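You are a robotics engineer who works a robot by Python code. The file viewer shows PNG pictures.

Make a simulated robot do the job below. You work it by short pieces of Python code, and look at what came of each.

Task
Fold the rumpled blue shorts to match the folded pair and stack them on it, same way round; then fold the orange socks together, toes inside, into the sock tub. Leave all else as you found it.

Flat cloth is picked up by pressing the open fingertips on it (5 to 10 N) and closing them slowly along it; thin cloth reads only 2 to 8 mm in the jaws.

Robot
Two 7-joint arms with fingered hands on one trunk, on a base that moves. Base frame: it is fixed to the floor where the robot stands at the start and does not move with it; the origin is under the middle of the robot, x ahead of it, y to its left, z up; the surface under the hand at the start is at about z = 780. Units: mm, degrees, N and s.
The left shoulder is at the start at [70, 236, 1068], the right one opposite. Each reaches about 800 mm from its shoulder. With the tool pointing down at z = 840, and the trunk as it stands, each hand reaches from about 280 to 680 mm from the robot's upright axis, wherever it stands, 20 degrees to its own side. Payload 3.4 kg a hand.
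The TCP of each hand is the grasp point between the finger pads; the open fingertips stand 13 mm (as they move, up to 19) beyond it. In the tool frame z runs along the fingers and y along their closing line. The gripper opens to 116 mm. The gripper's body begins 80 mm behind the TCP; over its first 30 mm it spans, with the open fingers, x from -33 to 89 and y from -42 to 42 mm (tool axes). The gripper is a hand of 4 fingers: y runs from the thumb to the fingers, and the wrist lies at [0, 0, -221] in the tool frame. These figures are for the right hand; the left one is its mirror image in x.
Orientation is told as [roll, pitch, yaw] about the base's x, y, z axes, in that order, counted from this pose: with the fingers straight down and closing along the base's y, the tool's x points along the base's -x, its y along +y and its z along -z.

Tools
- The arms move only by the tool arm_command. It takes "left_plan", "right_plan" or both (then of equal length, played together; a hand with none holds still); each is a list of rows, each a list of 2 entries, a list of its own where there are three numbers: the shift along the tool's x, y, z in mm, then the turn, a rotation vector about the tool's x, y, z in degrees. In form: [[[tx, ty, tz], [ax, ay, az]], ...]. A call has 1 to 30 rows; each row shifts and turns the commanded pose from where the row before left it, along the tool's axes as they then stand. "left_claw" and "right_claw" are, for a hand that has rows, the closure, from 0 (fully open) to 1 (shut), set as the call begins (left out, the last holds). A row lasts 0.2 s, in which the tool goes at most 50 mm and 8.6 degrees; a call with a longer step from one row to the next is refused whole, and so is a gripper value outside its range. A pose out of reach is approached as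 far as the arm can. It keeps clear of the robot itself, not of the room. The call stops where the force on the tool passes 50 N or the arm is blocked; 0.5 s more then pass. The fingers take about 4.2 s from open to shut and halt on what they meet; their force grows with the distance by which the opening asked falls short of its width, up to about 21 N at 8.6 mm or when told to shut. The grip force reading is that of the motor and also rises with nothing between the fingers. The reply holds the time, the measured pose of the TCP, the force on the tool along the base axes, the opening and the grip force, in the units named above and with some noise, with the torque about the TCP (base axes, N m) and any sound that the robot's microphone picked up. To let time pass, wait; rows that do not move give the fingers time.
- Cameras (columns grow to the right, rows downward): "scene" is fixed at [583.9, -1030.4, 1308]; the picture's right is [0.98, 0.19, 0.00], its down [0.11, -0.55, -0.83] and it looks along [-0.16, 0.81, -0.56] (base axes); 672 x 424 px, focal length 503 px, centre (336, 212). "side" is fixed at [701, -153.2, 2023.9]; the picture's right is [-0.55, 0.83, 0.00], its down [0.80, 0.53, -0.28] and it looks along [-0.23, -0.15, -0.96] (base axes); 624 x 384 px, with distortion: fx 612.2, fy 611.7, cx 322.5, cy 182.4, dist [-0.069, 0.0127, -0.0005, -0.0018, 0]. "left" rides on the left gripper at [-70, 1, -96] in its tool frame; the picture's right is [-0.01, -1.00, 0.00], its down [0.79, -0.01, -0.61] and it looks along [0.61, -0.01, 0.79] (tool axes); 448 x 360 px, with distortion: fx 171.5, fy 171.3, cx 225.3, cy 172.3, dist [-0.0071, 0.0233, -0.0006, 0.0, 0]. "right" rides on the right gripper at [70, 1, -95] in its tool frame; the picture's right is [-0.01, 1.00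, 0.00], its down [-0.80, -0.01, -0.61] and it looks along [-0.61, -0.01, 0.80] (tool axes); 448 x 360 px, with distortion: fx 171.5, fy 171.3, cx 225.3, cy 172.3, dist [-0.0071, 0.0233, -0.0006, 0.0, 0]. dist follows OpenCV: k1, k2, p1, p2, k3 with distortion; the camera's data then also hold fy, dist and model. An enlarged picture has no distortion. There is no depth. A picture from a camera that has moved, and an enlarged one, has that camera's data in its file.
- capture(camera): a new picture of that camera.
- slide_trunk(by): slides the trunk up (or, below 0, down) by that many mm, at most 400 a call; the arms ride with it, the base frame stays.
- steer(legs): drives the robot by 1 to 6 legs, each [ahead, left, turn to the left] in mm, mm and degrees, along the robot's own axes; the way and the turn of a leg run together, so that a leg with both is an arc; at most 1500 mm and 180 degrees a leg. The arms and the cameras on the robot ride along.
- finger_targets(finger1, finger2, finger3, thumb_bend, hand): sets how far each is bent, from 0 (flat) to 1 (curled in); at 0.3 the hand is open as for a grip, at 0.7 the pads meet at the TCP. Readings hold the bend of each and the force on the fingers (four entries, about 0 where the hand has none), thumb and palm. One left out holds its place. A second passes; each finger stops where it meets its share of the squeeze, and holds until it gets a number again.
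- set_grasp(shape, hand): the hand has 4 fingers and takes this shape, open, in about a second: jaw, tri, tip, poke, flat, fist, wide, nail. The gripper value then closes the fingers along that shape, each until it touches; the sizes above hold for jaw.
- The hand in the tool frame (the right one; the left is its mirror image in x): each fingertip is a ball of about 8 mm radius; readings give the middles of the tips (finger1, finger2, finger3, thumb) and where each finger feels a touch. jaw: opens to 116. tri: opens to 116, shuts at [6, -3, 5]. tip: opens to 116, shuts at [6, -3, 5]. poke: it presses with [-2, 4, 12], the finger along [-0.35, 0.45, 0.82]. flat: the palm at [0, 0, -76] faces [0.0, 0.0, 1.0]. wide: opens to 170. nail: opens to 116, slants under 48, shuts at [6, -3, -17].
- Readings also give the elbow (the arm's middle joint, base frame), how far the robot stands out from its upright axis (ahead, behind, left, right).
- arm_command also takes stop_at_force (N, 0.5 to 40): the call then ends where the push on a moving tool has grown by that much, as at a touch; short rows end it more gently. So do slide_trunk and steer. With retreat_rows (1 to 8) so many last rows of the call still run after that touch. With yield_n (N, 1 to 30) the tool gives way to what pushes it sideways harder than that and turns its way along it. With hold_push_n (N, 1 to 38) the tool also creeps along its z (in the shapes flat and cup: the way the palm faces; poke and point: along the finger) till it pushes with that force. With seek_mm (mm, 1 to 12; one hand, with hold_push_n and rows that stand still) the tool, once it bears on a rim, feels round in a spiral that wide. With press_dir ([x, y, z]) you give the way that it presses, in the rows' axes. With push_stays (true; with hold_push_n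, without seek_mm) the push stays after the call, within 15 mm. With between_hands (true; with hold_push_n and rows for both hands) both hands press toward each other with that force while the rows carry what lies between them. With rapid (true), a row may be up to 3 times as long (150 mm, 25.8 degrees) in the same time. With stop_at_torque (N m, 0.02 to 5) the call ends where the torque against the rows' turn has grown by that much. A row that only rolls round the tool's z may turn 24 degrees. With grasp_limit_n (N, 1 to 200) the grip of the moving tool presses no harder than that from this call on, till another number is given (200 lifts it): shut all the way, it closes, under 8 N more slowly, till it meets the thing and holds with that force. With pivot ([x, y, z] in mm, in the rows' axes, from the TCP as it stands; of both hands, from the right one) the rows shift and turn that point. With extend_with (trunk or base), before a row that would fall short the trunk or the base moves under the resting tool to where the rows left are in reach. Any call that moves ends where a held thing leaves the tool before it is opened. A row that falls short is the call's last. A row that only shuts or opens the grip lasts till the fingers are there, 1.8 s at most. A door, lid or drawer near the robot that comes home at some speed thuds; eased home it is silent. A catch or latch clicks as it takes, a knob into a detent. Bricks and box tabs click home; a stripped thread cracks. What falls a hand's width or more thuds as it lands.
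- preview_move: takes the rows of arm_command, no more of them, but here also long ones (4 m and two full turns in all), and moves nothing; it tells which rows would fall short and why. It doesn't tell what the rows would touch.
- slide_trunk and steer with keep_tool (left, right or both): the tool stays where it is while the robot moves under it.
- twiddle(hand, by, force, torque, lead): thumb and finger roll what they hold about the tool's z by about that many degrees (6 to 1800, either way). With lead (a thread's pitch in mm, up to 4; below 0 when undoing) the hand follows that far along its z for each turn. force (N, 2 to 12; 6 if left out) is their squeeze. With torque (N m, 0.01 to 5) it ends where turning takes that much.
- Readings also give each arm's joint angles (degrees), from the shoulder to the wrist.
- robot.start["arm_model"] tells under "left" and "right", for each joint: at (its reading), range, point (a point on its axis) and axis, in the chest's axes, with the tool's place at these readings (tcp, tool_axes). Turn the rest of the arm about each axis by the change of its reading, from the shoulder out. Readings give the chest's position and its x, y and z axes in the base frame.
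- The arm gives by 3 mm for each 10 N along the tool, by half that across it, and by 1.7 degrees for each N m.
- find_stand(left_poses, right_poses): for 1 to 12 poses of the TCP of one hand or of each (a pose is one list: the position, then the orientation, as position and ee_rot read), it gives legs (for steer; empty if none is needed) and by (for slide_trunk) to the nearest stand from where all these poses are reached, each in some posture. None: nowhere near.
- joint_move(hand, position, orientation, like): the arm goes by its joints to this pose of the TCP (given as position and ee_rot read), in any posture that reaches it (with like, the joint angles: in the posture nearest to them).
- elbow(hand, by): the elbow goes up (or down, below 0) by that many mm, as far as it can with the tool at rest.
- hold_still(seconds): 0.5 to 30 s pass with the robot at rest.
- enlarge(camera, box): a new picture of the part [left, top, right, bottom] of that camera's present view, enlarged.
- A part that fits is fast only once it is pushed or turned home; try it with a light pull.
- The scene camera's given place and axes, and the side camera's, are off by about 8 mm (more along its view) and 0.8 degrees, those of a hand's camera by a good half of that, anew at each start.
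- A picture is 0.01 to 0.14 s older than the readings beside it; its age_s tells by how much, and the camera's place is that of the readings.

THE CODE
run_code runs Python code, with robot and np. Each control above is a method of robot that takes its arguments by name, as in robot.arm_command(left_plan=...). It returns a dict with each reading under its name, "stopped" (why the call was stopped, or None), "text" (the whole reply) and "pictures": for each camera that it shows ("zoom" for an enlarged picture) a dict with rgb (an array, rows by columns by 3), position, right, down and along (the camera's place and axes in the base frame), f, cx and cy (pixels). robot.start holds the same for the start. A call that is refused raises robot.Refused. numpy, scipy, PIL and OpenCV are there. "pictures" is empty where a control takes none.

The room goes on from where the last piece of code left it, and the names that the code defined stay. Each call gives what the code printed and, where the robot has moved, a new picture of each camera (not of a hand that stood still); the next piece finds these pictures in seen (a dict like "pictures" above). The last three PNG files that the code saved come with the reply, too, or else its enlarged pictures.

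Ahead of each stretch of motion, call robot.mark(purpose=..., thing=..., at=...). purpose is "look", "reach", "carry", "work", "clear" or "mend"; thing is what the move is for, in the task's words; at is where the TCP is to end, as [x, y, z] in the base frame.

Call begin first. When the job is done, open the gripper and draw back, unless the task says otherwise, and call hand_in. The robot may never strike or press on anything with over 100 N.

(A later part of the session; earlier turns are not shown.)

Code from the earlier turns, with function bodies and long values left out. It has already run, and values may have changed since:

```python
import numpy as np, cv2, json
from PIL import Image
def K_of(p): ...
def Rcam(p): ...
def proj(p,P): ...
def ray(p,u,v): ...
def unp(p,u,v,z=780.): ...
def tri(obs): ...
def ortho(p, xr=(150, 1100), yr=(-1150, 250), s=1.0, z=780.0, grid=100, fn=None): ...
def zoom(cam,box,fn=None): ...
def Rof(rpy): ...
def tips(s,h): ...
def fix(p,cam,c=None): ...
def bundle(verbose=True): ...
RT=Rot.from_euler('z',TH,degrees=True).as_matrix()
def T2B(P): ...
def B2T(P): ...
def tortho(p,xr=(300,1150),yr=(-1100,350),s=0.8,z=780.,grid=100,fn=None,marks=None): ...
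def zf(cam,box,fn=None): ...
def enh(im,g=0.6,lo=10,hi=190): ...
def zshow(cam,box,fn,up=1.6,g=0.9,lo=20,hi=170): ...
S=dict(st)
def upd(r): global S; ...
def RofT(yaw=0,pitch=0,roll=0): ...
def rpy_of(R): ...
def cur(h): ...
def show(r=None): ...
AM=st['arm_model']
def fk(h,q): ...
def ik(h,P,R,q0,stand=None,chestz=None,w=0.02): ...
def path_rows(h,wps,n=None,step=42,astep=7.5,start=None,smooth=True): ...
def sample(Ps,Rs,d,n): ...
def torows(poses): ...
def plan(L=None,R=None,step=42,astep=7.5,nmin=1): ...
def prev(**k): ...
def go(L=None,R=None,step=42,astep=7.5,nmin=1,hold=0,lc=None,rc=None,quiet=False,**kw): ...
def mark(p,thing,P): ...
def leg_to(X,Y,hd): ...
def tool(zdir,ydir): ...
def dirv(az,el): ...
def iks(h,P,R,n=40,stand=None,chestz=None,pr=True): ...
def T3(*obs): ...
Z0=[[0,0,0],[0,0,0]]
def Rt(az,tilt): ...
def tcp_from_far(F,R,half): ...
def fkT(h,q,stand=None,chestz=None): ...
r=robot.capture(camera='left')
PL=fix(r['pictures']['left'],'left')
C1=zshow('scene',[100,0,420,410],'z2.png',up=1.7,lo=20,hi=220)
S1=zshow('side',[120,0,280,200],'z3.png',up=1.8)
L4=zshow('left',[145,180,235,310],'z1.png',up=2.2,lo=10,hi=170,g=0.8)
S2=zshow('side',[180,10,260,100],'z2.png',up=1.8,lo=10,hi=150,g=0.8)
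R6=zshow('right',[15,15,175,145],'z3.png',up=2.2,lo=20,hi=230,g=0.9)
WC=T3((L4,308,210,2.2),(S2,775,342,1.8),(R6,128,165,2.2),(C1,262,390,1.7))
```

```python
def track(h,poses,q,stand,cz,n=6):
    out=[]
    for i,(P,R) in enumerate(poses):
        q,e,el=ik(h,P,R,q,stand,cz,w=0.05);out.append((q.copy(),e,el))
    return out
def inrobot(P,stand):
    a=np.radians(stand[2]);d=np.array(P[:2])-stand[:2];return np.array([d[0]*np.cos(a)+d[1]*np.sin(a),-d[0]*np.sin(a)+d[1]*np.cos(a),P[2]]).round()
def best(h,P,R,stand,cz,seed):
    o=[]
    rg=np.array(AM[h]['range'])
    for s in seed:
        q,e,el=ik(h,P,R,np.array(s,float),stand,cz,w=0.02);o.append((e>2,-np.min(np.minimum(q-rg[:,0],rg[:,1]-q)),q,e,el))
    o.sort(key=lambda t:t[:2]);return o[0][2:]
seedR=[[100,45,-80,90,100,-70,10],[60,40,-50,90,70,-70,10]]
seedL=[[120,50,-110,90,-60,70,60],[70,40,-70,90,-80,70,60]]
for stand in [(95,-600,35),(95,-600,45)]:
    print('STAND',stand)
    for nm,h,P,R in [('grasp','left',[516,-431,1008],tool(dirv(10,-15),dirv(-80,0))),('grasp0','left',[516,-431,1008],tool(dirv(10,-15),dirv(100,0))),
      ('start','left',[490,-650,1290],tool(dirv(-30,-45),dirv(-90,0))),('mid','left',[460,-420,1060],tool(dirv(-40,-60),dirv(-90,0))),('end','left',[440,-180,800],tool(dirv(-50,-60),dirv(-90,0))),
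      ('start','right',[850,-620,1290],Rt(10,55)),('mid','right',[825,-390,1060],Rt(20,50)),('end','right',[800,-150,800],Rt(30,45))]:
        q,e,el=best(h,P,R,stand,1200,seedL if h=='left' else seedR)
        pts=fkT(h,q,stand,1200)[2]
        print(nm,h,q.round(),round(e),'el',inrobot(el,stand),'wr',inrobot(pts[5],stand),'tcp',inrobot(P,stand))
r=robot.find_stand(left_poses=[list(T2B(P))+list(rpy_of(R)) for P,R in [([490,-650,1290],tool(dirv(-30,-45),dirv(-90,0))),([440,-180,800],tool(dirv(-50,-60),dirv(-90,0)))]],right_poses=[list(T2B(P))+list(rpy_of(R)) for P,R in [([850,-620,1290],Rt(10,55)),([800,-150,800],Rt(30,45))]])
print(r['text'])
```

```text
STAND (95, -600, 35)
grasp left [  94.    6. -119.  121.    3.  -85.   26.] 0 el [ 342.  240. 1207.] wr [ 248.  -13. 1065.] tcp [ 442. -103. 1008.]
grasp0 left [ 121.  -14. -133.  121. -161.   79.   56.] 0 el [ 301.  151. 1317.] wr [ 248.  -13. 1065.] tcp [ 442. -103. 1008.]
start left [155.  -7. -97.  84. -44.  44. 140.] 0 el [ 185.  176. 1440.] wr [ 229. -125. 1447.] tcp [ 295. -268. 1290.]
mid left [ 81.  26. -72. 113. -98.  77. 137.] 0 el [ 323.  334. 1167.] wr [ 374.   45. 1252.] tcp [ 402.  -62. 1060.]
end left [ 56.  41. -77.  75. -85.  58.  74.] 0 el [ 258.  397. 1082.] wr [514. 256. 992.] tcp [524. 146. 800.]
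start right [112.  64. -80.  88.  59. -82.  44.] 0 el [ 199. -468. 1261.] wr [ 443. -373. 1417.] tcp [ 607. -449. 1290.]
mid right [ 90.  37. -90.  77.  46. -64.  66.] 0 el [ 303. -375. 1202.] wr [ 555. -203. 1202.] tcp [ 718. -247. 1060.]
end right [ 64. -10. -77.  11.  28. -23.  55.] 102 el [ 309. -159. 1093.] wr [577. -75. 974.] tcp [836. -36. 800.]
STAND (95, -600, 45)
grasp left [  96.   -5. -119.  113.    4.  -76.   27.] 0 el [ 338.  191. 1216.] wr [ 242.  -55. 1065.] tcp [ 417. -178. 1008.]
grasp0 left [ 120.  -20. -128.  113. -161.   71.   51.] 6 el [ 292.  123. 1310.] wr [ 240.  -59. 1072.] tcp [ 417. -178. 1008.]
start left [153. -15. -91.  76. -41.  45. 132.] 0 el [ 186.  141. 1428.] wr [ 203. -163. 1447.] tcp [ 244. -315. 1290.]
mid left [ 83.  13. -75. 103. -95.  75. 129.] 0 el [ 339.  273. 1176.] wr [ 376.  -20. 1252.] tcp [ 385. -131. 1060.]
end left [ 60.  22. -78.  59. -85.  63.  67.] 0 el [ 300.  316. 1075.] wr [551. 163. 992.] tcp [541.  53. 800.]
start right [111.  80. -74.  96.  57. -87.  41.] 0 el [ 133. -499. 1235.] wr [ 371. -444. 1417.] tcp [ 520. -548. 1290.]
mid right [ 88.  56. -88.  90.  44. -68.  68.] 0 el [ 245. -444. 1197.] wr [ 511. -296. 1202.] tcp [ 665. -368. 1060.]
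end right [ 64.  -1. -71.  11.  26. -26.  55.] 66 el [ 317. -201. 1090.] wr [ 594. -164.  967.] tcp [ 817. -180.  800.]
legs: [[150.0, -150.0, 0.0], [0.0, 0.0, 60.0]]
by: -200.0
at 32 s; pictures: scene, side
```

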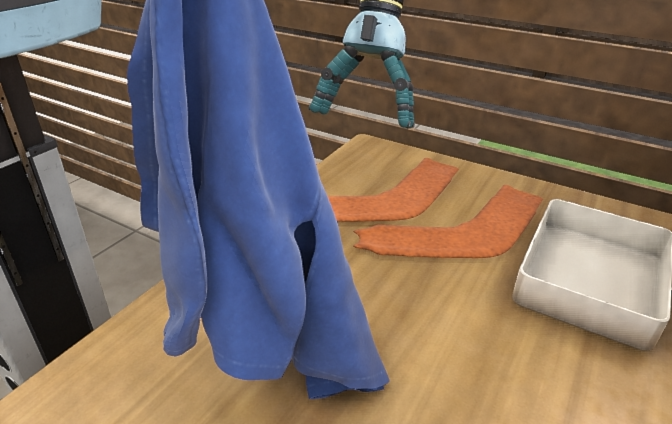

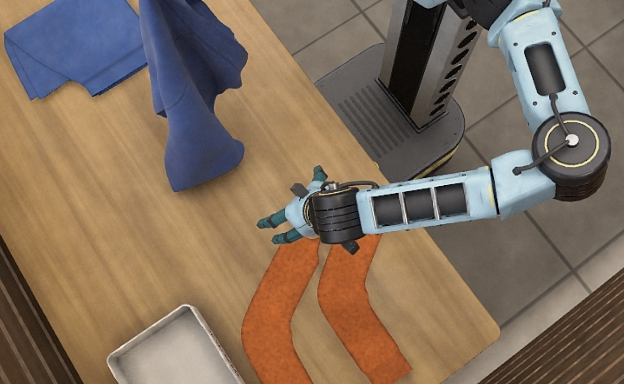

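```python
P,R=cur('right');P=B2T(P)
for stand in [(95,-560,45),(95,-500,45),(95,-560,38)]:
    q=np.array(S['right_joint angles'])
    for t in np.linspace(0,1,8):
        s=np.array([128,-399,0])*(1-t)+np.array(stand)*t
        q,e,el=ik('right',P,R,q,s,1267,w=0.05)
    print(stand,q.round(),round(e,1),el.round())
    for P2,R2_ in [([620,-480,1380],Rt(45,65)),([680,-480,1380],Rt(35,65)),([700,-470,1380],Rt(20,62))]:
      for sd_ in ([60,70,-40,100,70,-70,10],[20,70,0,100,70,-70,10],[90,70,-80,100,90,-70,10]):
        q2,e,el=ik('right',P2,R2_,np.array(sd_,float),stand,1267,w=0.02)
        tr=np.array([fkT('right',q+(q2-q)*t,stand,1267)[0] for t in np.linspace(0,1,11)])
        print('   ',P2,q2.round(),round(e),'min',tr.min(0).round(),'max',tr.max(0).round())
    print('left rides to',fkT('left',S['left_joint angles'],stand,1267)[0].round(),fkT('left',S['left_joint angles'],stand,1267)[2][3].round())
```

```text
(95, -560, 45) [-23. 107.  66. 122. 100. -85.  43.] 0.0 [ 525. -820. 1361.]
    [620, -480, 1380] [ 76.  92. -25. 136.  82. -79.  46.] 0 min [ 600. -496. 1330.] max [ 636. -441. 1380.]
    [620, -480, 1380] [ 38.  87.  16. 136.  79. -84.  45.] 0 min [ 600. -489. 1330.] max [ 630. -441. 1380.]
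    [620, -480, 1380] [111.  91. -59. 136.  81. -80.  46.] 0 min [ 600. -511. 1330.] max [ 644. -441. 1380.]
    [680, -480, 1380] [ 73.  82. -26. 128.  66. -88.  47.] 0 min [ 600. -516. 1330.] max [ 687. -441. 1380.]
    [680, -480, 1380] [ 22. 100.  19. 128.  75. -74.  52.] 0 min [ 600. -480. 1330.] max [ 680. -441. 1380.]
    [680, -480, 1380] [108.  86. -63. 128.  69. -84.  49.] 0 min [ 600. -520. 1330.] max [ 687. -441. 1380.]
    [700, -470, 1380] [  82.   64.  -35.  122.   48. -109.   53.] 0 min [ 600. -550. 1324.] max [ 721. -441. 1380.]
    [700, -470, 1380] [  78.   60.  -29.  122.   45. -112.   50.] 0 min [ 600. -555. 1322.] max [ 724. -441. 1380.]
    [700, -470, 1380] [ 110.   73.  -67.  122.   58. -100.   60.] 0 min [ 600. -536. 1324.] max [ 710. -441. 1380.]
left rides to [ 234.  -41. 1023.] [-117.  -88. 1310.]
(95, -500, 45) [-22.  95.  72. 126. 100. -95.  38.] 0.0 [ 519. -789. 1312.]
    [620, -480, 1380] [ 90. 111. -37. 137.  96. -69.  35.] 0 min [ 593. -480. 1330.] max [ 620. -428. 1380.]
    [620, -480, 1380] [  32.   68.   36.  137.   78. -104.   33.] 0 min [ 600. -488. 1330.] max [ 627. -441. 1380.]
    [620, -480, 1380] [114. 104. -57. 137.  91. -78.  35.] 0 min [ 599. -480. 1330.] max [ 620. -439. 1380.]
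    [680, -480, 1380] [ 80. 104. -34. 131.  81. -73.  42.] 0 min [ 600. -480. 1330.] max [ 680. -435. 1380.]
    [680, -480, 1380] [ 31.  72.  28. 131.  66. -99.  35.] 0 min [ 600. -487. 1330.] max [ 680. -441. 1380.]
    [680, -480, 1380] [110.  99. -60. 131.  78. -80.  41.] 0 min [ 600. -480. 1330.] max [ 680. -441. 1380.]
    [700, -470, 1380] [  76.   80.  -27.  127.   60. -102.   52.] 0 min [ 600. -484. 1330.] max [ 700. -441. 1380.]
    [700, -470, 1380] [ 23. 103.  20. 127.  72. -85.  59.] 0 min [ 600. -470. 1330.] max [ 700. -438. 1380.]
    [700, -470, 1380] [110.  85. -62. 127.  64. -97.  54.] 0 min [ 600. -476. 1330.] max [ 700. -441. 1380.]
left rides to [ 234.   19. 1023.] [-117.  -28. 1310.]
(95, -560, 38) [-27. 118.  65. 117. 103. -76.  41.] 0.0 [ 496. -836. 1396.]
    [620, -480, 1380] [ 77.  72. -27. 132.  72. -87.  45.] 0 min [ 600. -564. 1330.] max [ 670. -441. 1380.]
    [620, -480, 1380] [ 66.  59. -12. 132.  65. -99.  40.] 0 min [ 600. -578. 1330.] max [ 676. -441. 1380.]
    [620, -480, 1380] [109.  80. -62. 132.  78. -77.  47.] 0 min [ 600. -568. 1330.] max [ 671. -441. 1380.]
    [680, -480, 1380] [ 78.  66. -32. 124.  59. -91.  45.] 0 min [ 600. -588. 1330.] max [ 713. -441. 1380.]
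    [680, -480, 1380] [  67.   54.  -16.  124.   50. -102.   38.] 0 min [ 600. -603. 1330.] max [ 721. -441. 1380.]
    [680, -480, 1380] [107.  75. -65. 124.  66. -81.  50.] 0 min [ 600. -585. 1330.] max [ 710. -441. 1380.]
    [700, -470, 1380] [  86.   53.  -41.  117.   45. -107.   52.] 0 min [ 600. -621. 1308.] max [ 743. -441. 1380.]
    [700, -470, 1380] [  78.   46.  -31.  117.   37. -112.   46.] 0 min [ 600. -632. 1304.] max [ 750. -441. 1380.]
    [700, -470, 1380] [111.  62. -71. 117.  57. -96.  61.] 0 min [ 600. -604. 1311.] max [ 732. -441. 1380.]
left rides to [ 296.  -62. 1023.] [ -58.  -66. 1310.]
at 32 s; pictures: none, as the robot has not moved
```

```python
mark('carry','stand for spreading the shorts',[600,-441,1330])
lg=leg_to(95,-560,45);print(lg)
r=upd(robot.steer(legs=[lg],keep_tool='right'));show(r)
r=robot.capture(camera='left');PL=fix(r['pictures']['left'],'left');Image.fromarray(cv2.resize(enh(PL['rgb'][::-1,::-1],0.7,0,230),None,fx=2,fy=2,interpolation=cv2.INTER_CUBIC)).save('z1.png')
```

```text
[-93.86495878489467, -139.75215501258222, 45.2]
t 38.8 robot T [ 101. -564.] 45.2 chest z 1267.2
left T [ 239.5  -41.3 1020.9] rpyT [1.000e-01 2.490e+01 1.453e+02] F [-0.2 -0.7 -0.1] w 115.9 gf 0.0 ff [0.0, 0.0, 0.0, 0.0, 0.0, 0.0] q [119.6, 67.9, -133.4, 103.5, -60.6, 57.8, 30.9] el [-113.  -91. 1311.]
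right T [ 601.2 -444.5 1330.4] rpyT [ 40.1   0.1 -40.2] F [ 0.2  1.1 -2.1] w 0.0 gf 20.9 ff [0.1, 0.0, 0.0, 0.0, 0.0, 0.0] q [-19.9, 106.9, 64.0, 122.9, 100.6, -85.7, 44.1] el [ 528. -826. 1361.]
at 40 s; pictures: scene, right, left, side, z1.png
```

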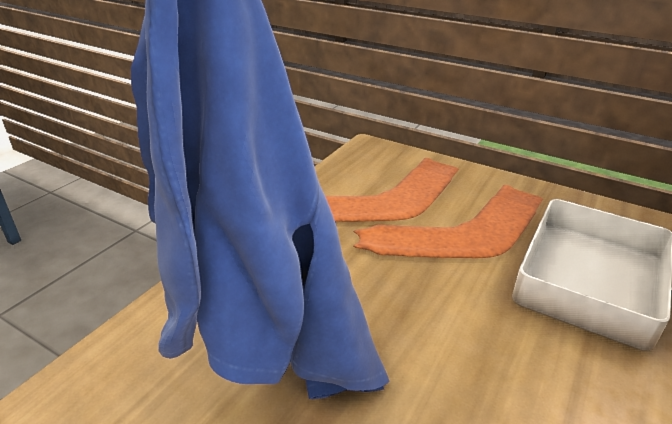

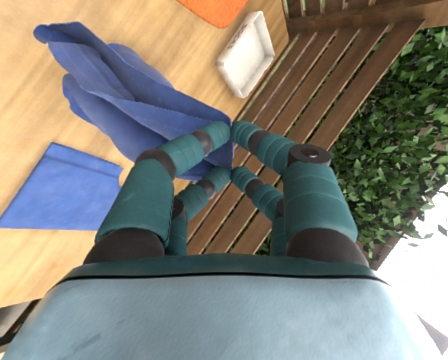

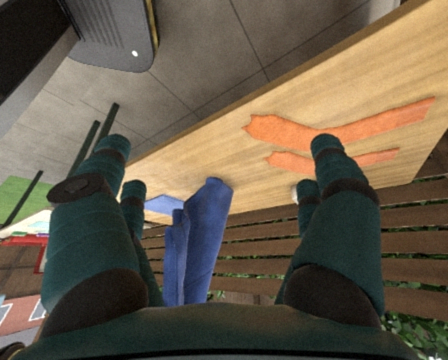

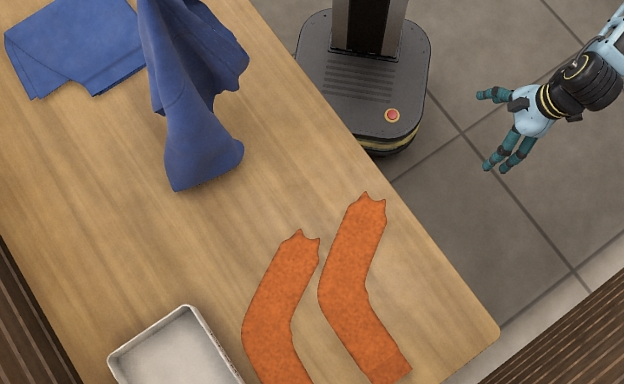

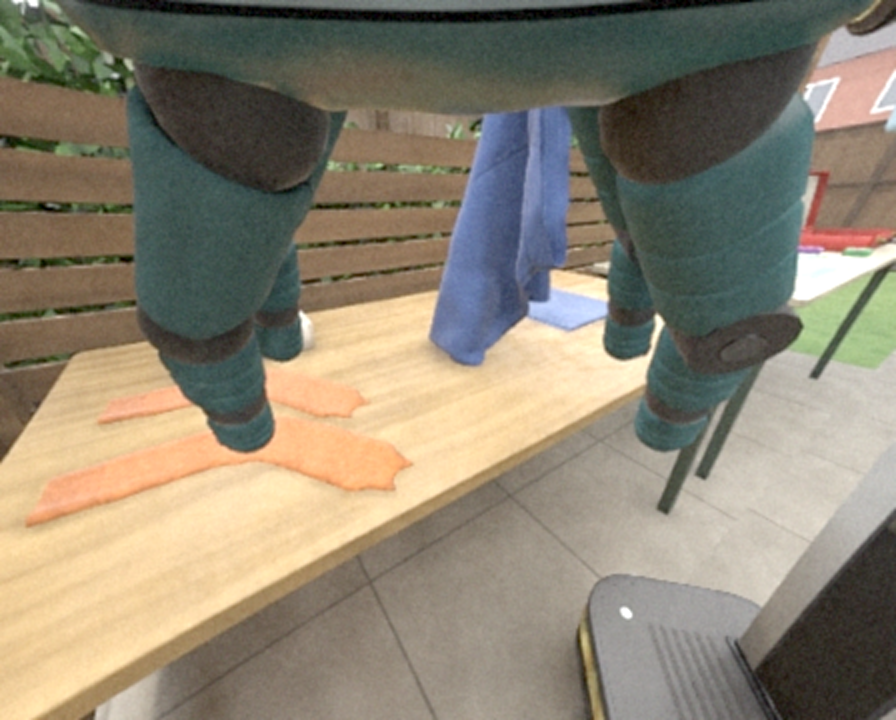

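```python
print('leg',B2T(unp(PL,448-665/2,360-512/2,0)).round(),B2T(unp(PL,448-702/2,360-476/2,0)).round())
q2,e,el=ik('right',[700,-470,1380],Rt(20,62),np.array([110,73,-67,122,58,-100,60.]),w=0.02);print(q2.round(),e)
mark('carry','lift the shorts by the waist corner',[700,-470,1380])
try:
    r=upd(robot.joint_move(hand='right',position=T2B([700,-470,1380]).tolist(),orientation=rpy_of(Rt(20,62)).tolist(),like=q2.tolist()));show(r)
except robot.Refused as ex: print('refused',ex)
```

```text
leg [  433. -1193.     0.] [  439. -1519.     0.]
[ 110.   72.  -67.  123.   58. -101.   61.] 0.0002017365058574831
refused it found no way there; nothing moved
at 40 s; pictures: scene, side
```

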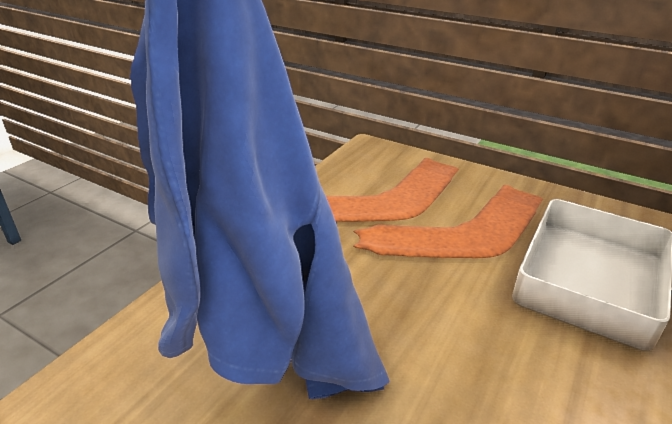

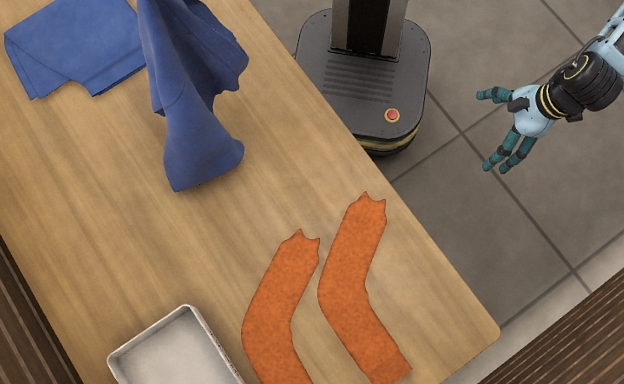

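```python
done=False
for P2,R2_,sd_ in [([690,-480,1390],Rt(35,62),[108,80,-63,125,69,-84,49]),([690,-480,1390],Rt(35,62),[73,75,-26,125,66,-88,47]),([660,-480,1380],Rt(45,55),[90,75,-45,125,80,-80,45])]:
    q2,e,el=ik('right',P2,R2_,np.array(sd_,float),w=0.02);print(q2.round(),round(e,1))
    mark('carry','lift the shorts by the waist corner',P2)
    try:
        r=upd(robot.joint_move(hand='right',position=T2B(P2).tolist(),orientation=rpy_of(R2_).tolist(),like=q2.tolist()));show(r);done=True;break
    except robot.Refused as ex: print('refused',ex)
```

```text
[110.  82. -62. 123.  71. -88.  46.] 0.0
refused it found no way there; nothing moved
[ 77.  75. -26. 123.  66. -95.  43.] 0.0
t 42.2 robot T [ 101. -564.] 45.1 chest z 1267.3
left T [ 239.9  -41.2 1020.8] rpyT [1.000e-01 2.480e+01 1.453e+02] F [ 0.3 -0.7 -0.4] w 115.9 gf 0.1 ff [0.0, 0.0, 0.0, 0.1, 0.0, 0.0] q [119.6, 67.8, -133.4, 103.4, -60.6, 57.7, 30.9] el [-112.  -91. 1311.]
right T [ 690.1 -480.  1389.8] rpyT [ 61.9  -0.2 -55.1] F [-0.4  1.  -2.6] w 0.0 gf 20.9 ff [0.0, 0.1, 0.0, 0.1, 0.0, 0.0] q [27.3, 117.3, 10.2, 123.9, 87.8, -62.1, 51.5] el [ 461. -874. 1396.]
at 42 s; pictures: scene, right, side
```

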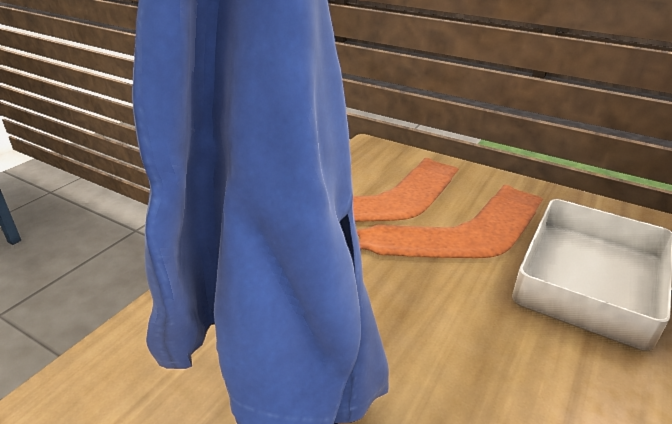

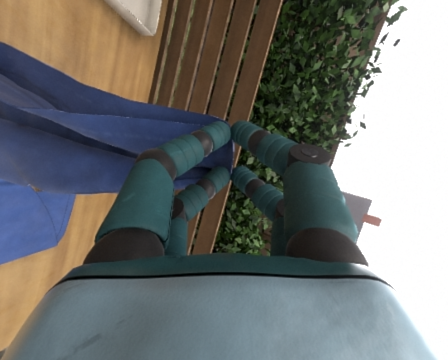

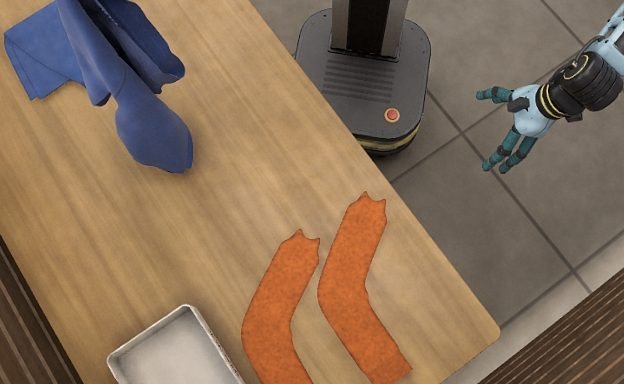

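```python
r=prev(R=[([850,-620,1300],Rt(20,55)),([830,-450,1120],Rt(25,50))])
r=prev(R=[([850,-520,1300],Rt(20,55)),([850,-600,1280],Rt(20,55)),([820,-350,1020],Rt(30,50))])
r=robot.capture(camera='left')
L5=zshow('left',[140,170,250,310],'z1.png',up=2.2,lo=10,hi=170,g=0.8)
S3=zshow('side',[100,0,200,110],'z2.png',up=1.8,lo=10,hi=150,g=0.8)
C2=zshow('scene',[110,100,280,380],'z3.png',up=1.6,lo=20,hi=220)
```

```text
12 rows: every row is in reach
right fingertips at the last pose, as now bent (base frame): [[624.0, -696.0, 1125.0], [626.0, -734.0, 1125.0], [616.0, -735.0, 1114.0], [614.0, -698.0, 1114.0]]
16 rows: every row is in reach
right fingertips at the last pose, as now bent (base frame): [[649.0, -598.0, 1025.0], [654.0, -636.0, 1026.0], [645.0, -637.0, 1014.0], [639.0, -601.0, 1014.0]]
at 50 s; pictures: scene, side, z1.png, z2.png, z3.png
```

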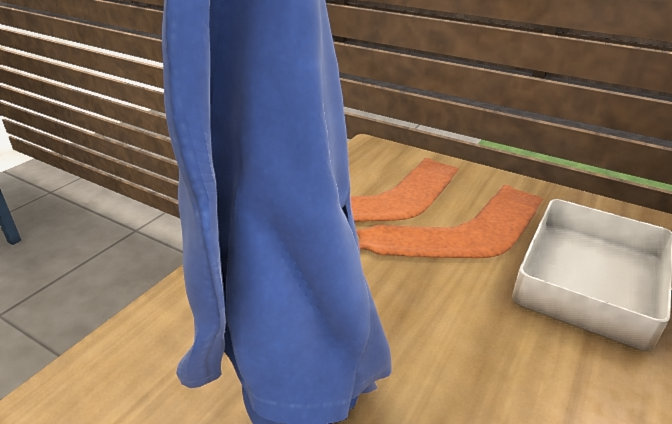

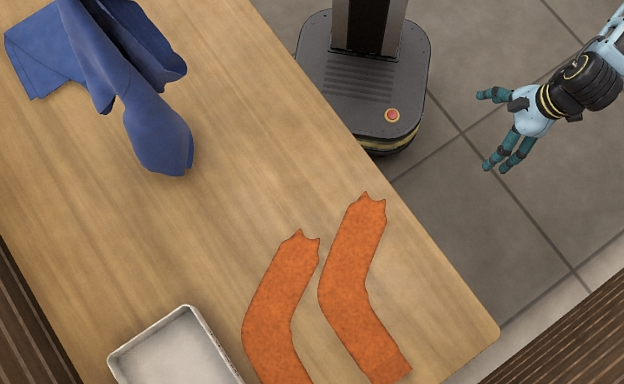

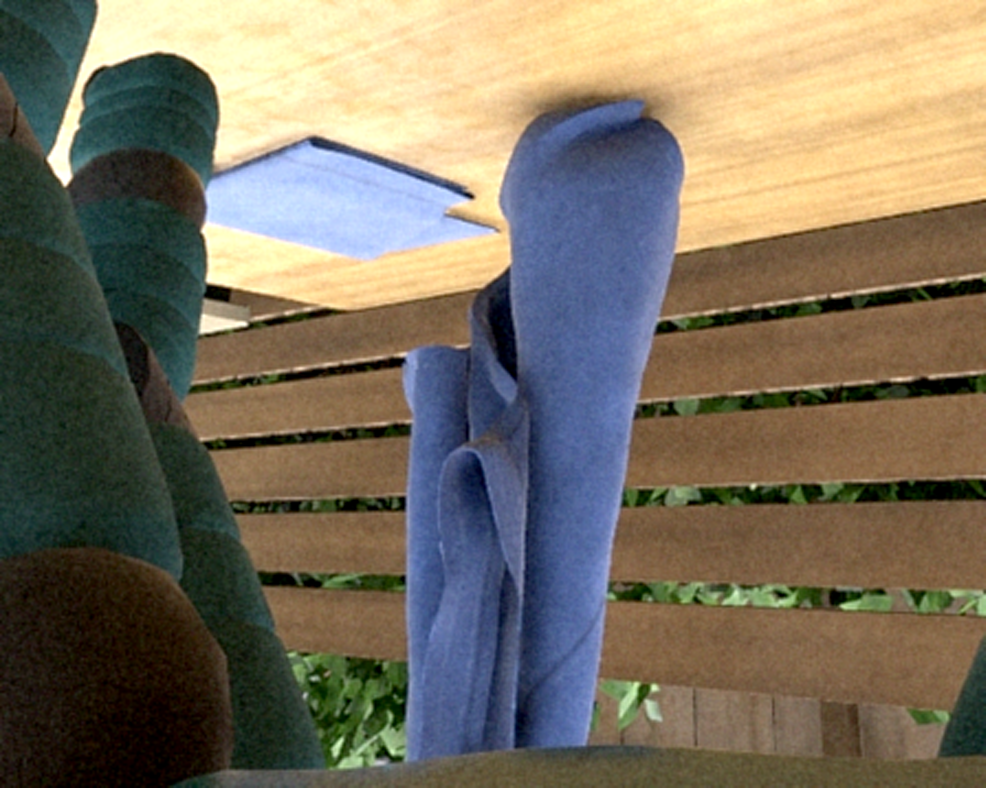

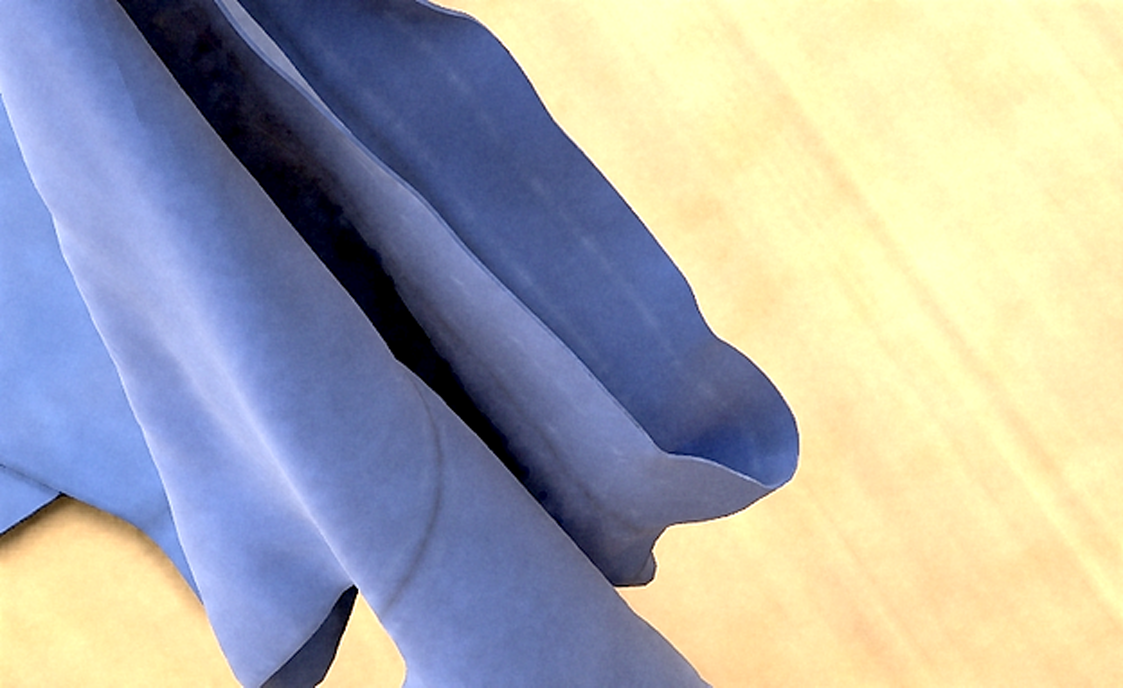

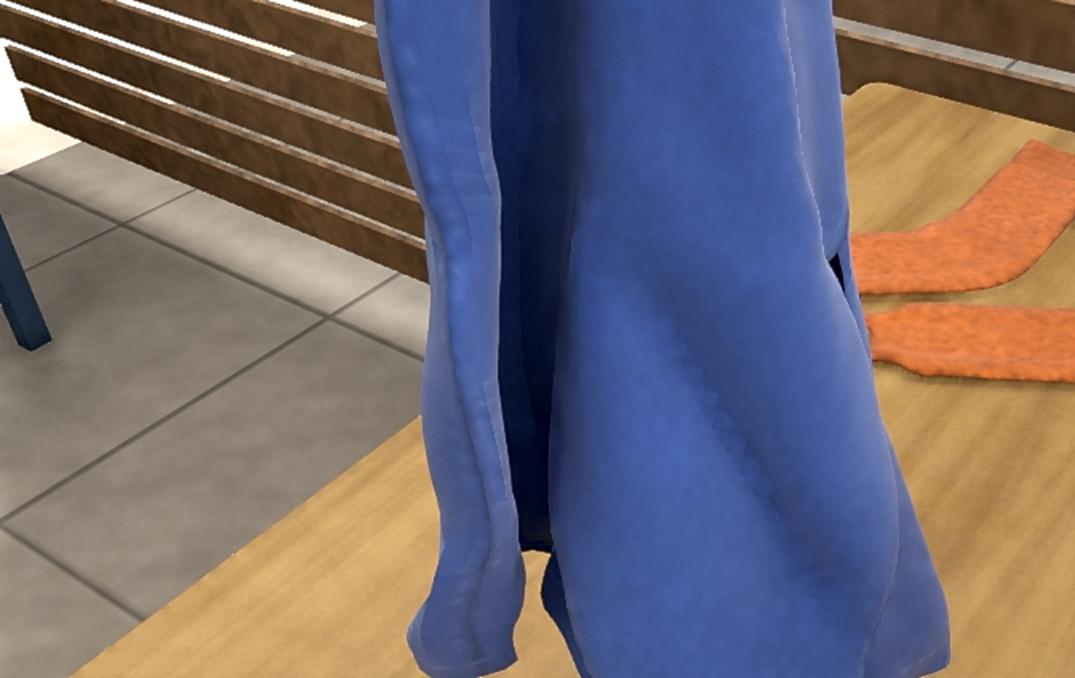

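```python
WC=T3((L5,462,450,2.2),(S3,790,470,1.8))
WS=T3((L5,490,435,2.2),(S3,668,525,1.8))
RL=tool(dirv(-25,-25),dirv(-115,0))
G=WC+22*dirv(-25,0)+[0,0,30]
pre=G-95*dirv(-25,-25);print(G.round(),pre.round())
k=dict(L=[([380,-220,1070],tool(dirv(-30,-42),dirv(-120,0))),(pre,RL)])
r=prev(**k)
r=prev(L=k['L']+[(G,RL)])
print(ik('left',G,RL,np.array(S['left_joint angles'])))
```

```text
[ 624.  -447.6 1034.1] [[4.4, -2.0], [1.2, -11.3]]
[ 661.5 -460.2 1022.4] [[4.6, -2.1], [1.0, -12.7]]
[ 644. -457. 1064.] [ 566. -420. 1104.]
13 rows: every row is in reach
left fingertips at the last pose, as now bent (base frame): [[327.0, -638.0, 1085.0], [338.0, -650.0, 1120.0], [433.0, -558.0, 1120.0], [422.0, -547.0, 1085.0]]
15 rows: every row is in reach
left fingertips at the last pose, as now bent (base frame): [[387.0, -700.0, 1045.0], [398.0, -712.0, 1080.0], [493.0, -620.0, 1080.0], [482.0, -609.0, 1045.0]]
(array([ 104.49802358,  -18.77383353, -126.7968758 ,   73.9437715 ,
        -16.14334465,  -11.53843092,   49.70530927]), np.float64(0.028897627965536927), array([ 231.60384471, -247.27796101, 1313.64777798]))
at 51 s; pictures: scene, side
```

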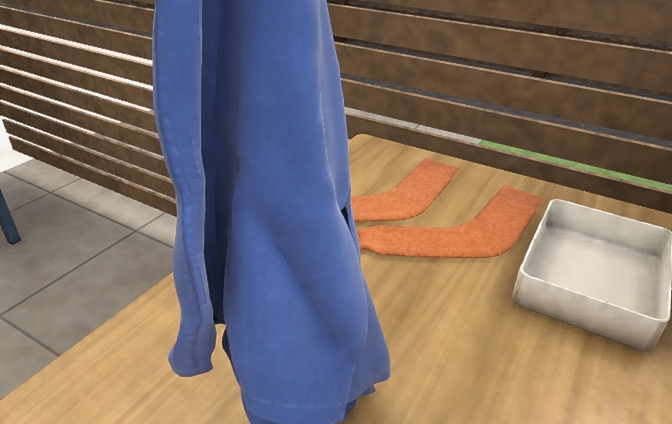

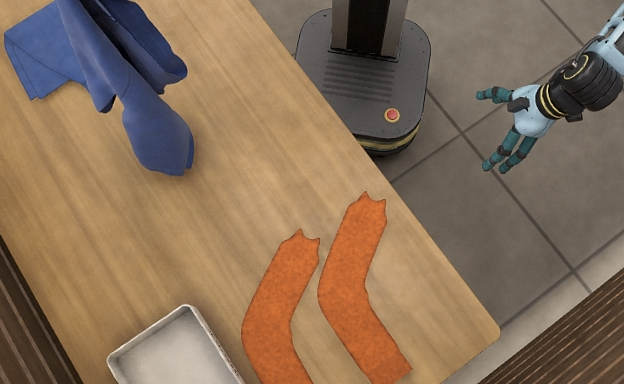

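```python
RL=tool(dirv(-25,-35),dirv(-115,0))
pre=WC+[0,0,5]-75*dirv(-25,-35)
k=dict(L=[([380,-220,1065],tool(dirv(-30,-48),dirv(-120,0))),(pre,RL)])
r=prev(**k)
if 'short' not in r['text']:
    mark('reach','second waist corner of the shorts',pre)
    r=go(**k,lc=0.3,hold=4)
    L6=zshow('left',[140,60,310,260],'z1.png',up=2.0,lo=10,hi=170,g=0.8)
    S4=zshow('side',[120,10,230,110],'z2.png',up=1.6,lo=10,hi=150,g=0.8)
```

```text
13 rows: every row is in reach
left fingertips at the last pose, as now bent (base frame): [[327.0, -638.0, 1064.0], [342.0, -654.0, 1095.0], [437.0, -562.0, 1095.0], [422.0, -546.0, 1064.0]]
t 55.8 robot T [ 101. -564.] 45.1 chest z 1266.1
left T [ 567.4 -421.2 1082.5] rpyT [ -0.2  55.  154.8] F [ 0.3 -0.1  0.8] w 81.7 gf 0.1 ff [0.0, 0.1, 0.1, 0.1, 0.0, 0.0] q [98.0, 4.8, -106.8, 97.8, -126.2, 25.8, 141.3] el [ 176. -157. 1296.]
right T [ 690.8 -481.  1389.4] rpyT [ 61.9  -0.2 -55.1] F [-0.   1.2 -2.7] w 0.0 gf 21.5 ff [0.0, 0.0, 0.0, 0.0, 0.0, 0.0] q [27.1, 117.5, 10.6, 123.8, 88.1, -62.2, 51.5] el [ 461. -874. 1396.]
at 57 s; pictures: scene, left, side, z1.png, z2.png
```

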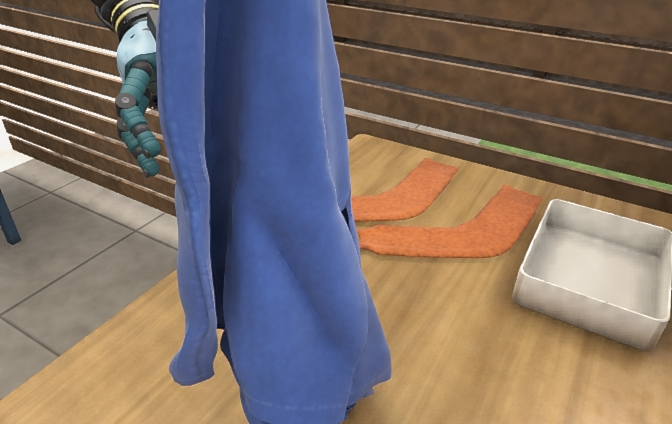

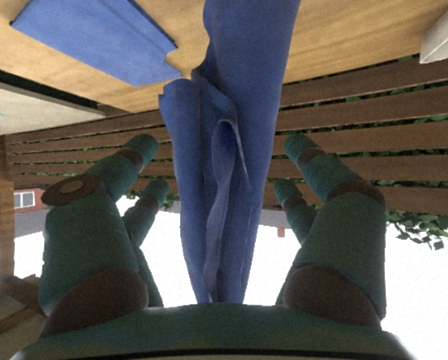

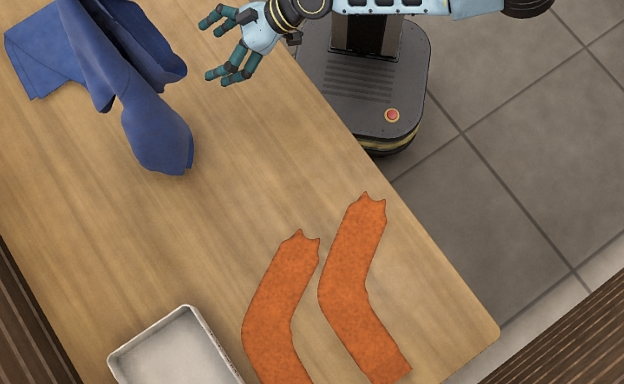

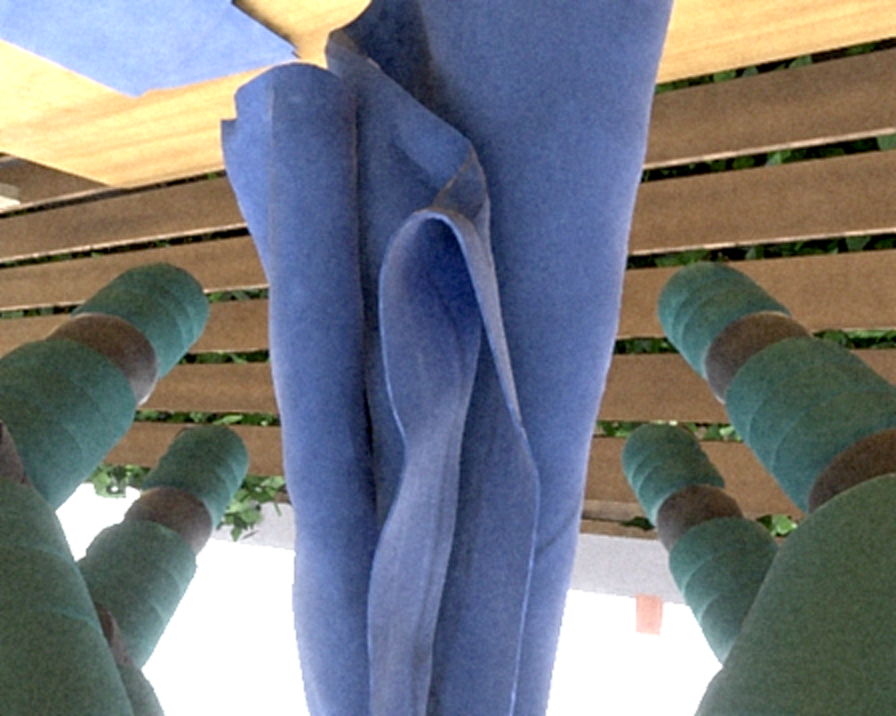

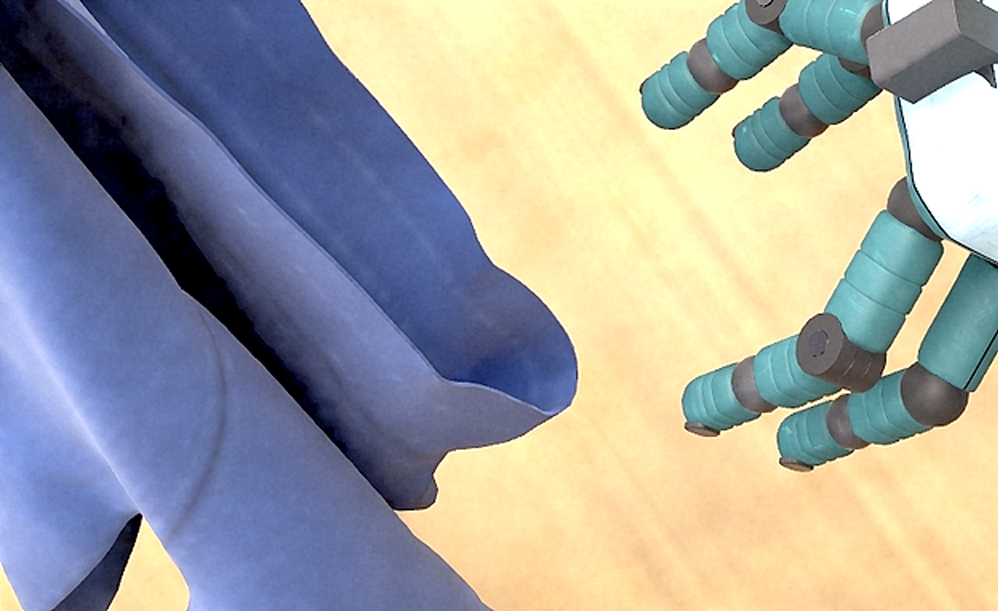

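```python
WC=T3((L6,437,210,2.0),(S4,562,410,1.6))
WS=T3((L6,472,148,2.0),(S4,447,452,1.6))
print(proj(S4,tips(S,'left'))*1.6)
print(B2T(tips(S,'left')).round())
```

```text
[ 630.5 -448.2 1027.2] [[5.3, -3.2], [-2.5, -7.3]]
[ 666.9 -460.8 1000. ] [[-6.8, 4.6], [4.9, 11.2]]
[[764.74310883 149.70132239]
 [670.15216876 103.74128091]
 [712.7138088  404.44870028]
 [806.20504104 444.01501373]]
[[ 541. -462. 1064.]
 [ 561. -472. 1095.]
 [ 602. -384. 1095.]
 [ 582. -374. 1064.]]
at 57 s; pictures: none, as the robot has not moved
```

```python
RL=tool(dirv(-24,-32),dirv(-114,0));Rl=RT.T@RL
pad=np.array([629,-448.5,1028])+22*dirv(-22,0)+[0,0,20]
G=pad-19*Rl[:,0]-5*Rl[:,2];print(G.round(1),Rl[:,0].round(2))
mark('reach','second waist corner of the shorts',G)
r=go(L=[(G,RL)],step=20,lc=0.5)
mark('work','pinch the second waist corner',G)
r=upd(robot.arm_command(left_plan=[Z0]*8,left_claw=1.0));show(r)
L7=zshow('left',[150,60,310,260],'z1.png',up=2.0,lo=10,hi=170,g=0.8)
S5=zshow('side',[120,10,230,110],'z2.png',up=1.6,lo=10,hi=150,g=0.8)
```

```text
[ 636.3 -450.9 1034.5] [ 0.48 -0.22  0.85]
t 58.3 robot T [ 101. -564.] 45.1 chest z 1267.2
left T [ 636.2 -451.  1034.4] rpyT [  0.6  58.1 156.6] F [ 0.8 -0.6  0.3] w 56.9 gf 0.1 ff [0.1, 0.0, 0.0, 0.1, 0.0, 0.0] q [87.8, -10.4, -109.0, 74.2, -130.2, 19.2, 140.0] el [ 220. -213. 1248.]
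right T [ 690.8 -481.  1389.5] rpyT [ 61.9  -0.2 -55.1] F [-0.2  1.2 -2.7] w 0.0 gf 20.9 ff [0.0, 0.1, 0.1, 0.1, 0.0, 0.0] q [27.1, 117.5, 10.6, 124.0, 87.9, -62.2, 51.7] el [ 461. -874. 1397.]
t 62.4 robot T [ 101. -564.] 45.1 chest z 1267.2
left T [ 636.4 -451.  1034.5] rpyT [  0.5  58.1 156.6] F [ 0.4 -0.5  0.2] w 0.0 gf 21.2 ff [0.0, 0.0, 0.0, 0.0, 0.0, 0.0] q [87.7, -10.4, -108.9, 74.2, -130.3, 19.3, 140.1] el [ 220. -213. 1247.]
right T [ 691.  -481.  1389.4] rpyT [ 61.9  -0.2 -55.1] F [-0.   0.9 -2.7] w 0.0 gf 21.1 ff [0.0, 0.0, 0.0, 0.0, 0.1, 0.0] q [27.1, 117.5, 10.5, 124.0, 87.9, -62.2, 51.7] el [ 461. -874. 1397.]
at 63 s; pictures: scene, left, side, z1.png, z2.png
```

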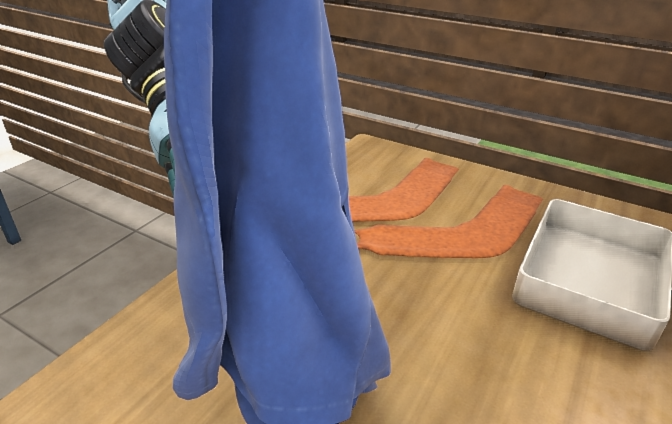

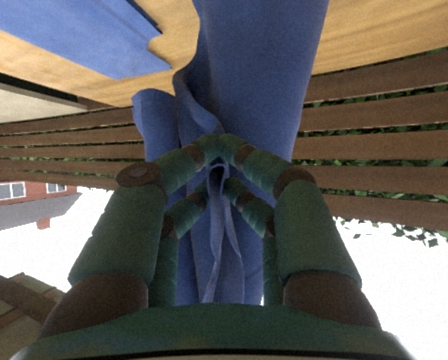

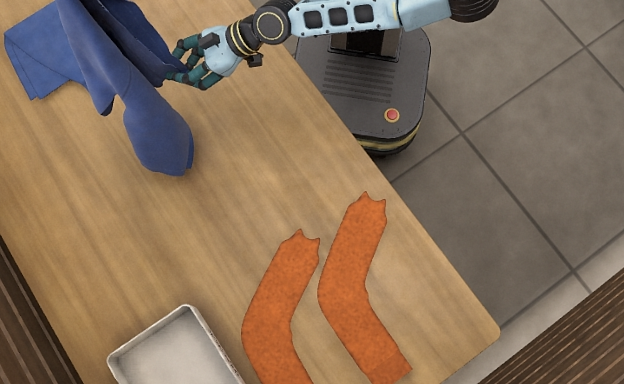

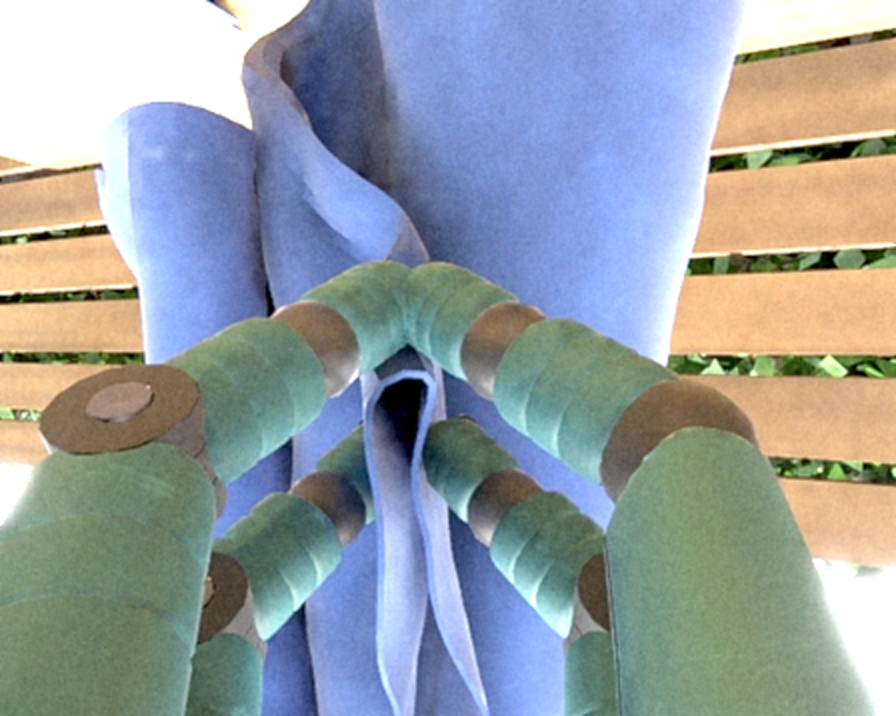

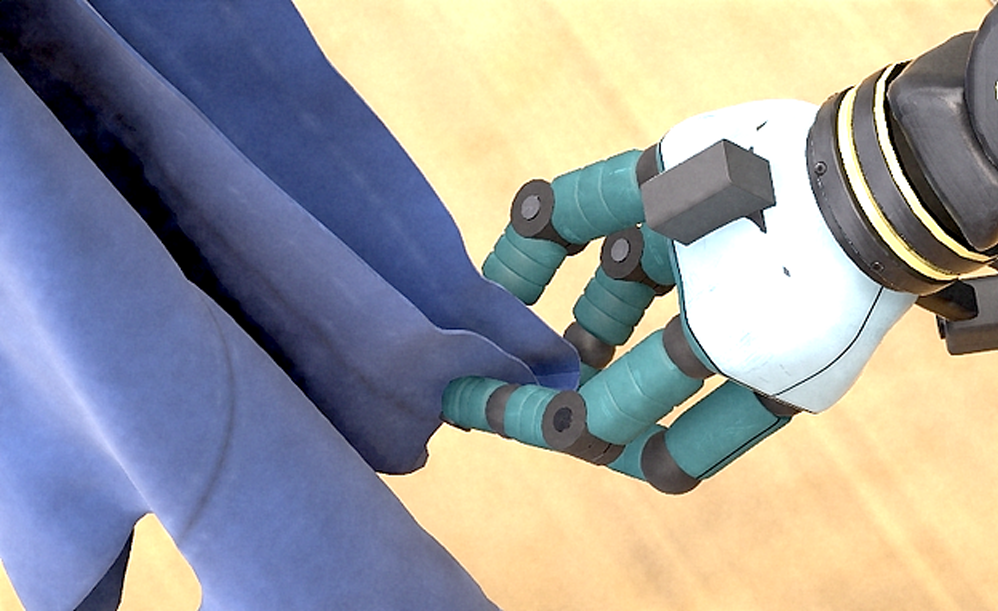

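```python
def from_pad(pad,R,px=19):
    r_=RT.T@R;return np.array(pad,float)-px*r_[:,0]-5*r_[:,2]
def pad_of(h,px=19):
    p,R=cur(h);return B2T(p+px*R[:,0]+5*R[:,2])
print(pad_of('left'),pad_of('right'),np.linalg.norm(pad_of('left')-pad_of('right')))
RLs=tool(dirv(-25,-52),dirv(-112,0));RRs=Rt(20,50)
Lp=from_pad([500,-490,1330],RLs);Rp=from_pad([835,-461,1330],RRs)
k=dict(L=[([545,-455,1150],tool(dirv(-25,-44),dirv(-113,0))),(Lp,RLs)],R=[([735,-480,1395],Rt(30,58)),(Rp,RRs)],step=22)
r=prev(**k)
if 'short' not in r['text']:
    mark('work','stretch the waistband of the shorts',Lp)
    r=go(**k,hold=5)
    print(np.linalg.norm(pad_of('left')-pad_of('right')))
```

```text
[ 649.48298981 -456.70622837 1047.988371  ] [ 683.72980614 -462.92537867 1386.97863256] 340.77253365933404
16 rows: every row is in reach
left fingertips at the last pose, as now bent (base frame): [[266.0, -621.0, 1306.0], [286.0, -643.0, 1329.0], [297.0, -633.0, 1328.0], [272.0, -614.0, 1306.0]]
right fingertips at the last pose, as now bent (base frame): [[622.0, -728.0, 1338.0], [620.0, -766.0, 1339.0], [611.0, -765.0, 1328.0], [611.0, -728.0, 1328.0]]
t 66.9 robot T [ 101. -564.] 45.1 chest z 1267.1
left T [ 485.1 -484.1 1321.9] rpyT [  1.7  37.6 157.7] F [ 7.3  0.  -1.9] w 0.0 gf 21.2 ff [0.1, 0.0, 0.0, 0.0, 0.0, 0.0] q [126.9, 0.3, -79.7, 89.6, -69.7, 64.7, 120.2] el [ 151. -213. 1435.]
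right T [ 835.2 -478.7 1333.5] rpyT [ 49.9   0.5 -69.9] F [-7.5  0.1 -0.4] w 0.0 gf 20.9 ff [0.0, 0.1, 0.1, 0.0, 0.0, 0.0] q [-8.5, 129.6, 18.0, 93.3, 94.2, -55.9, 49.4] el [ 498. -787. 1442.]
331.9791066640396
at 67 s; pictures: scene, right, left, side
```

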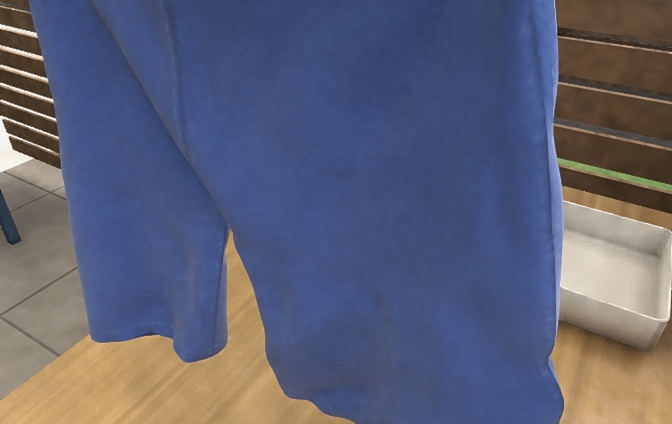

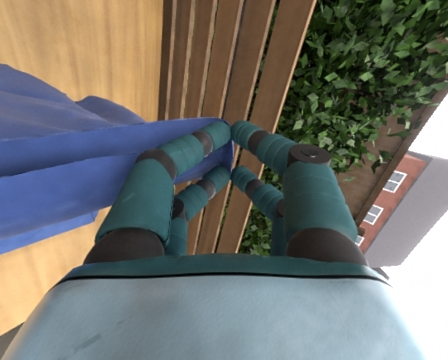

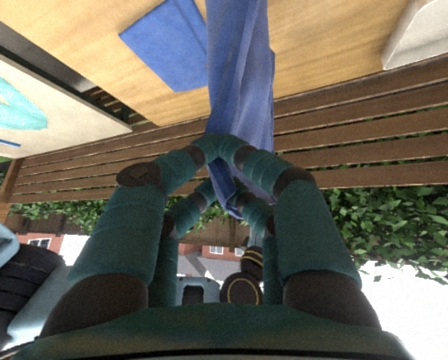

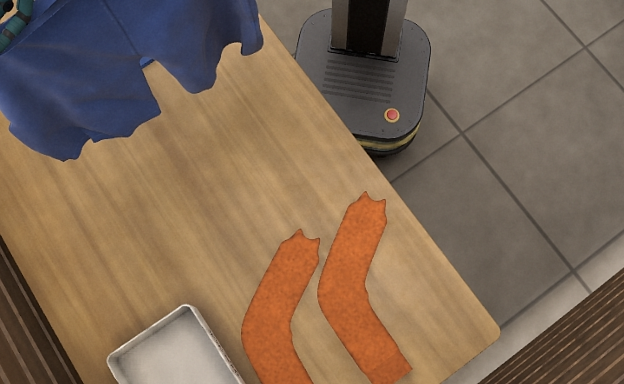

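```python
S6=zshow('side',[0,0,280,175],'z1.png',up=1.7,lo=10,hi=150,g=0.8)
C3=zshow('scene',[0,0,672,424],'z2.png',up=1.5,lo=15,hi=190)
L8=zshow('left',[130,0,320,240],'z3.png',up=2.0,lo=10,hi=170,g=0.8)
```

```text
at 72 s; pictures: z1.png, z2.png, z3.png
```

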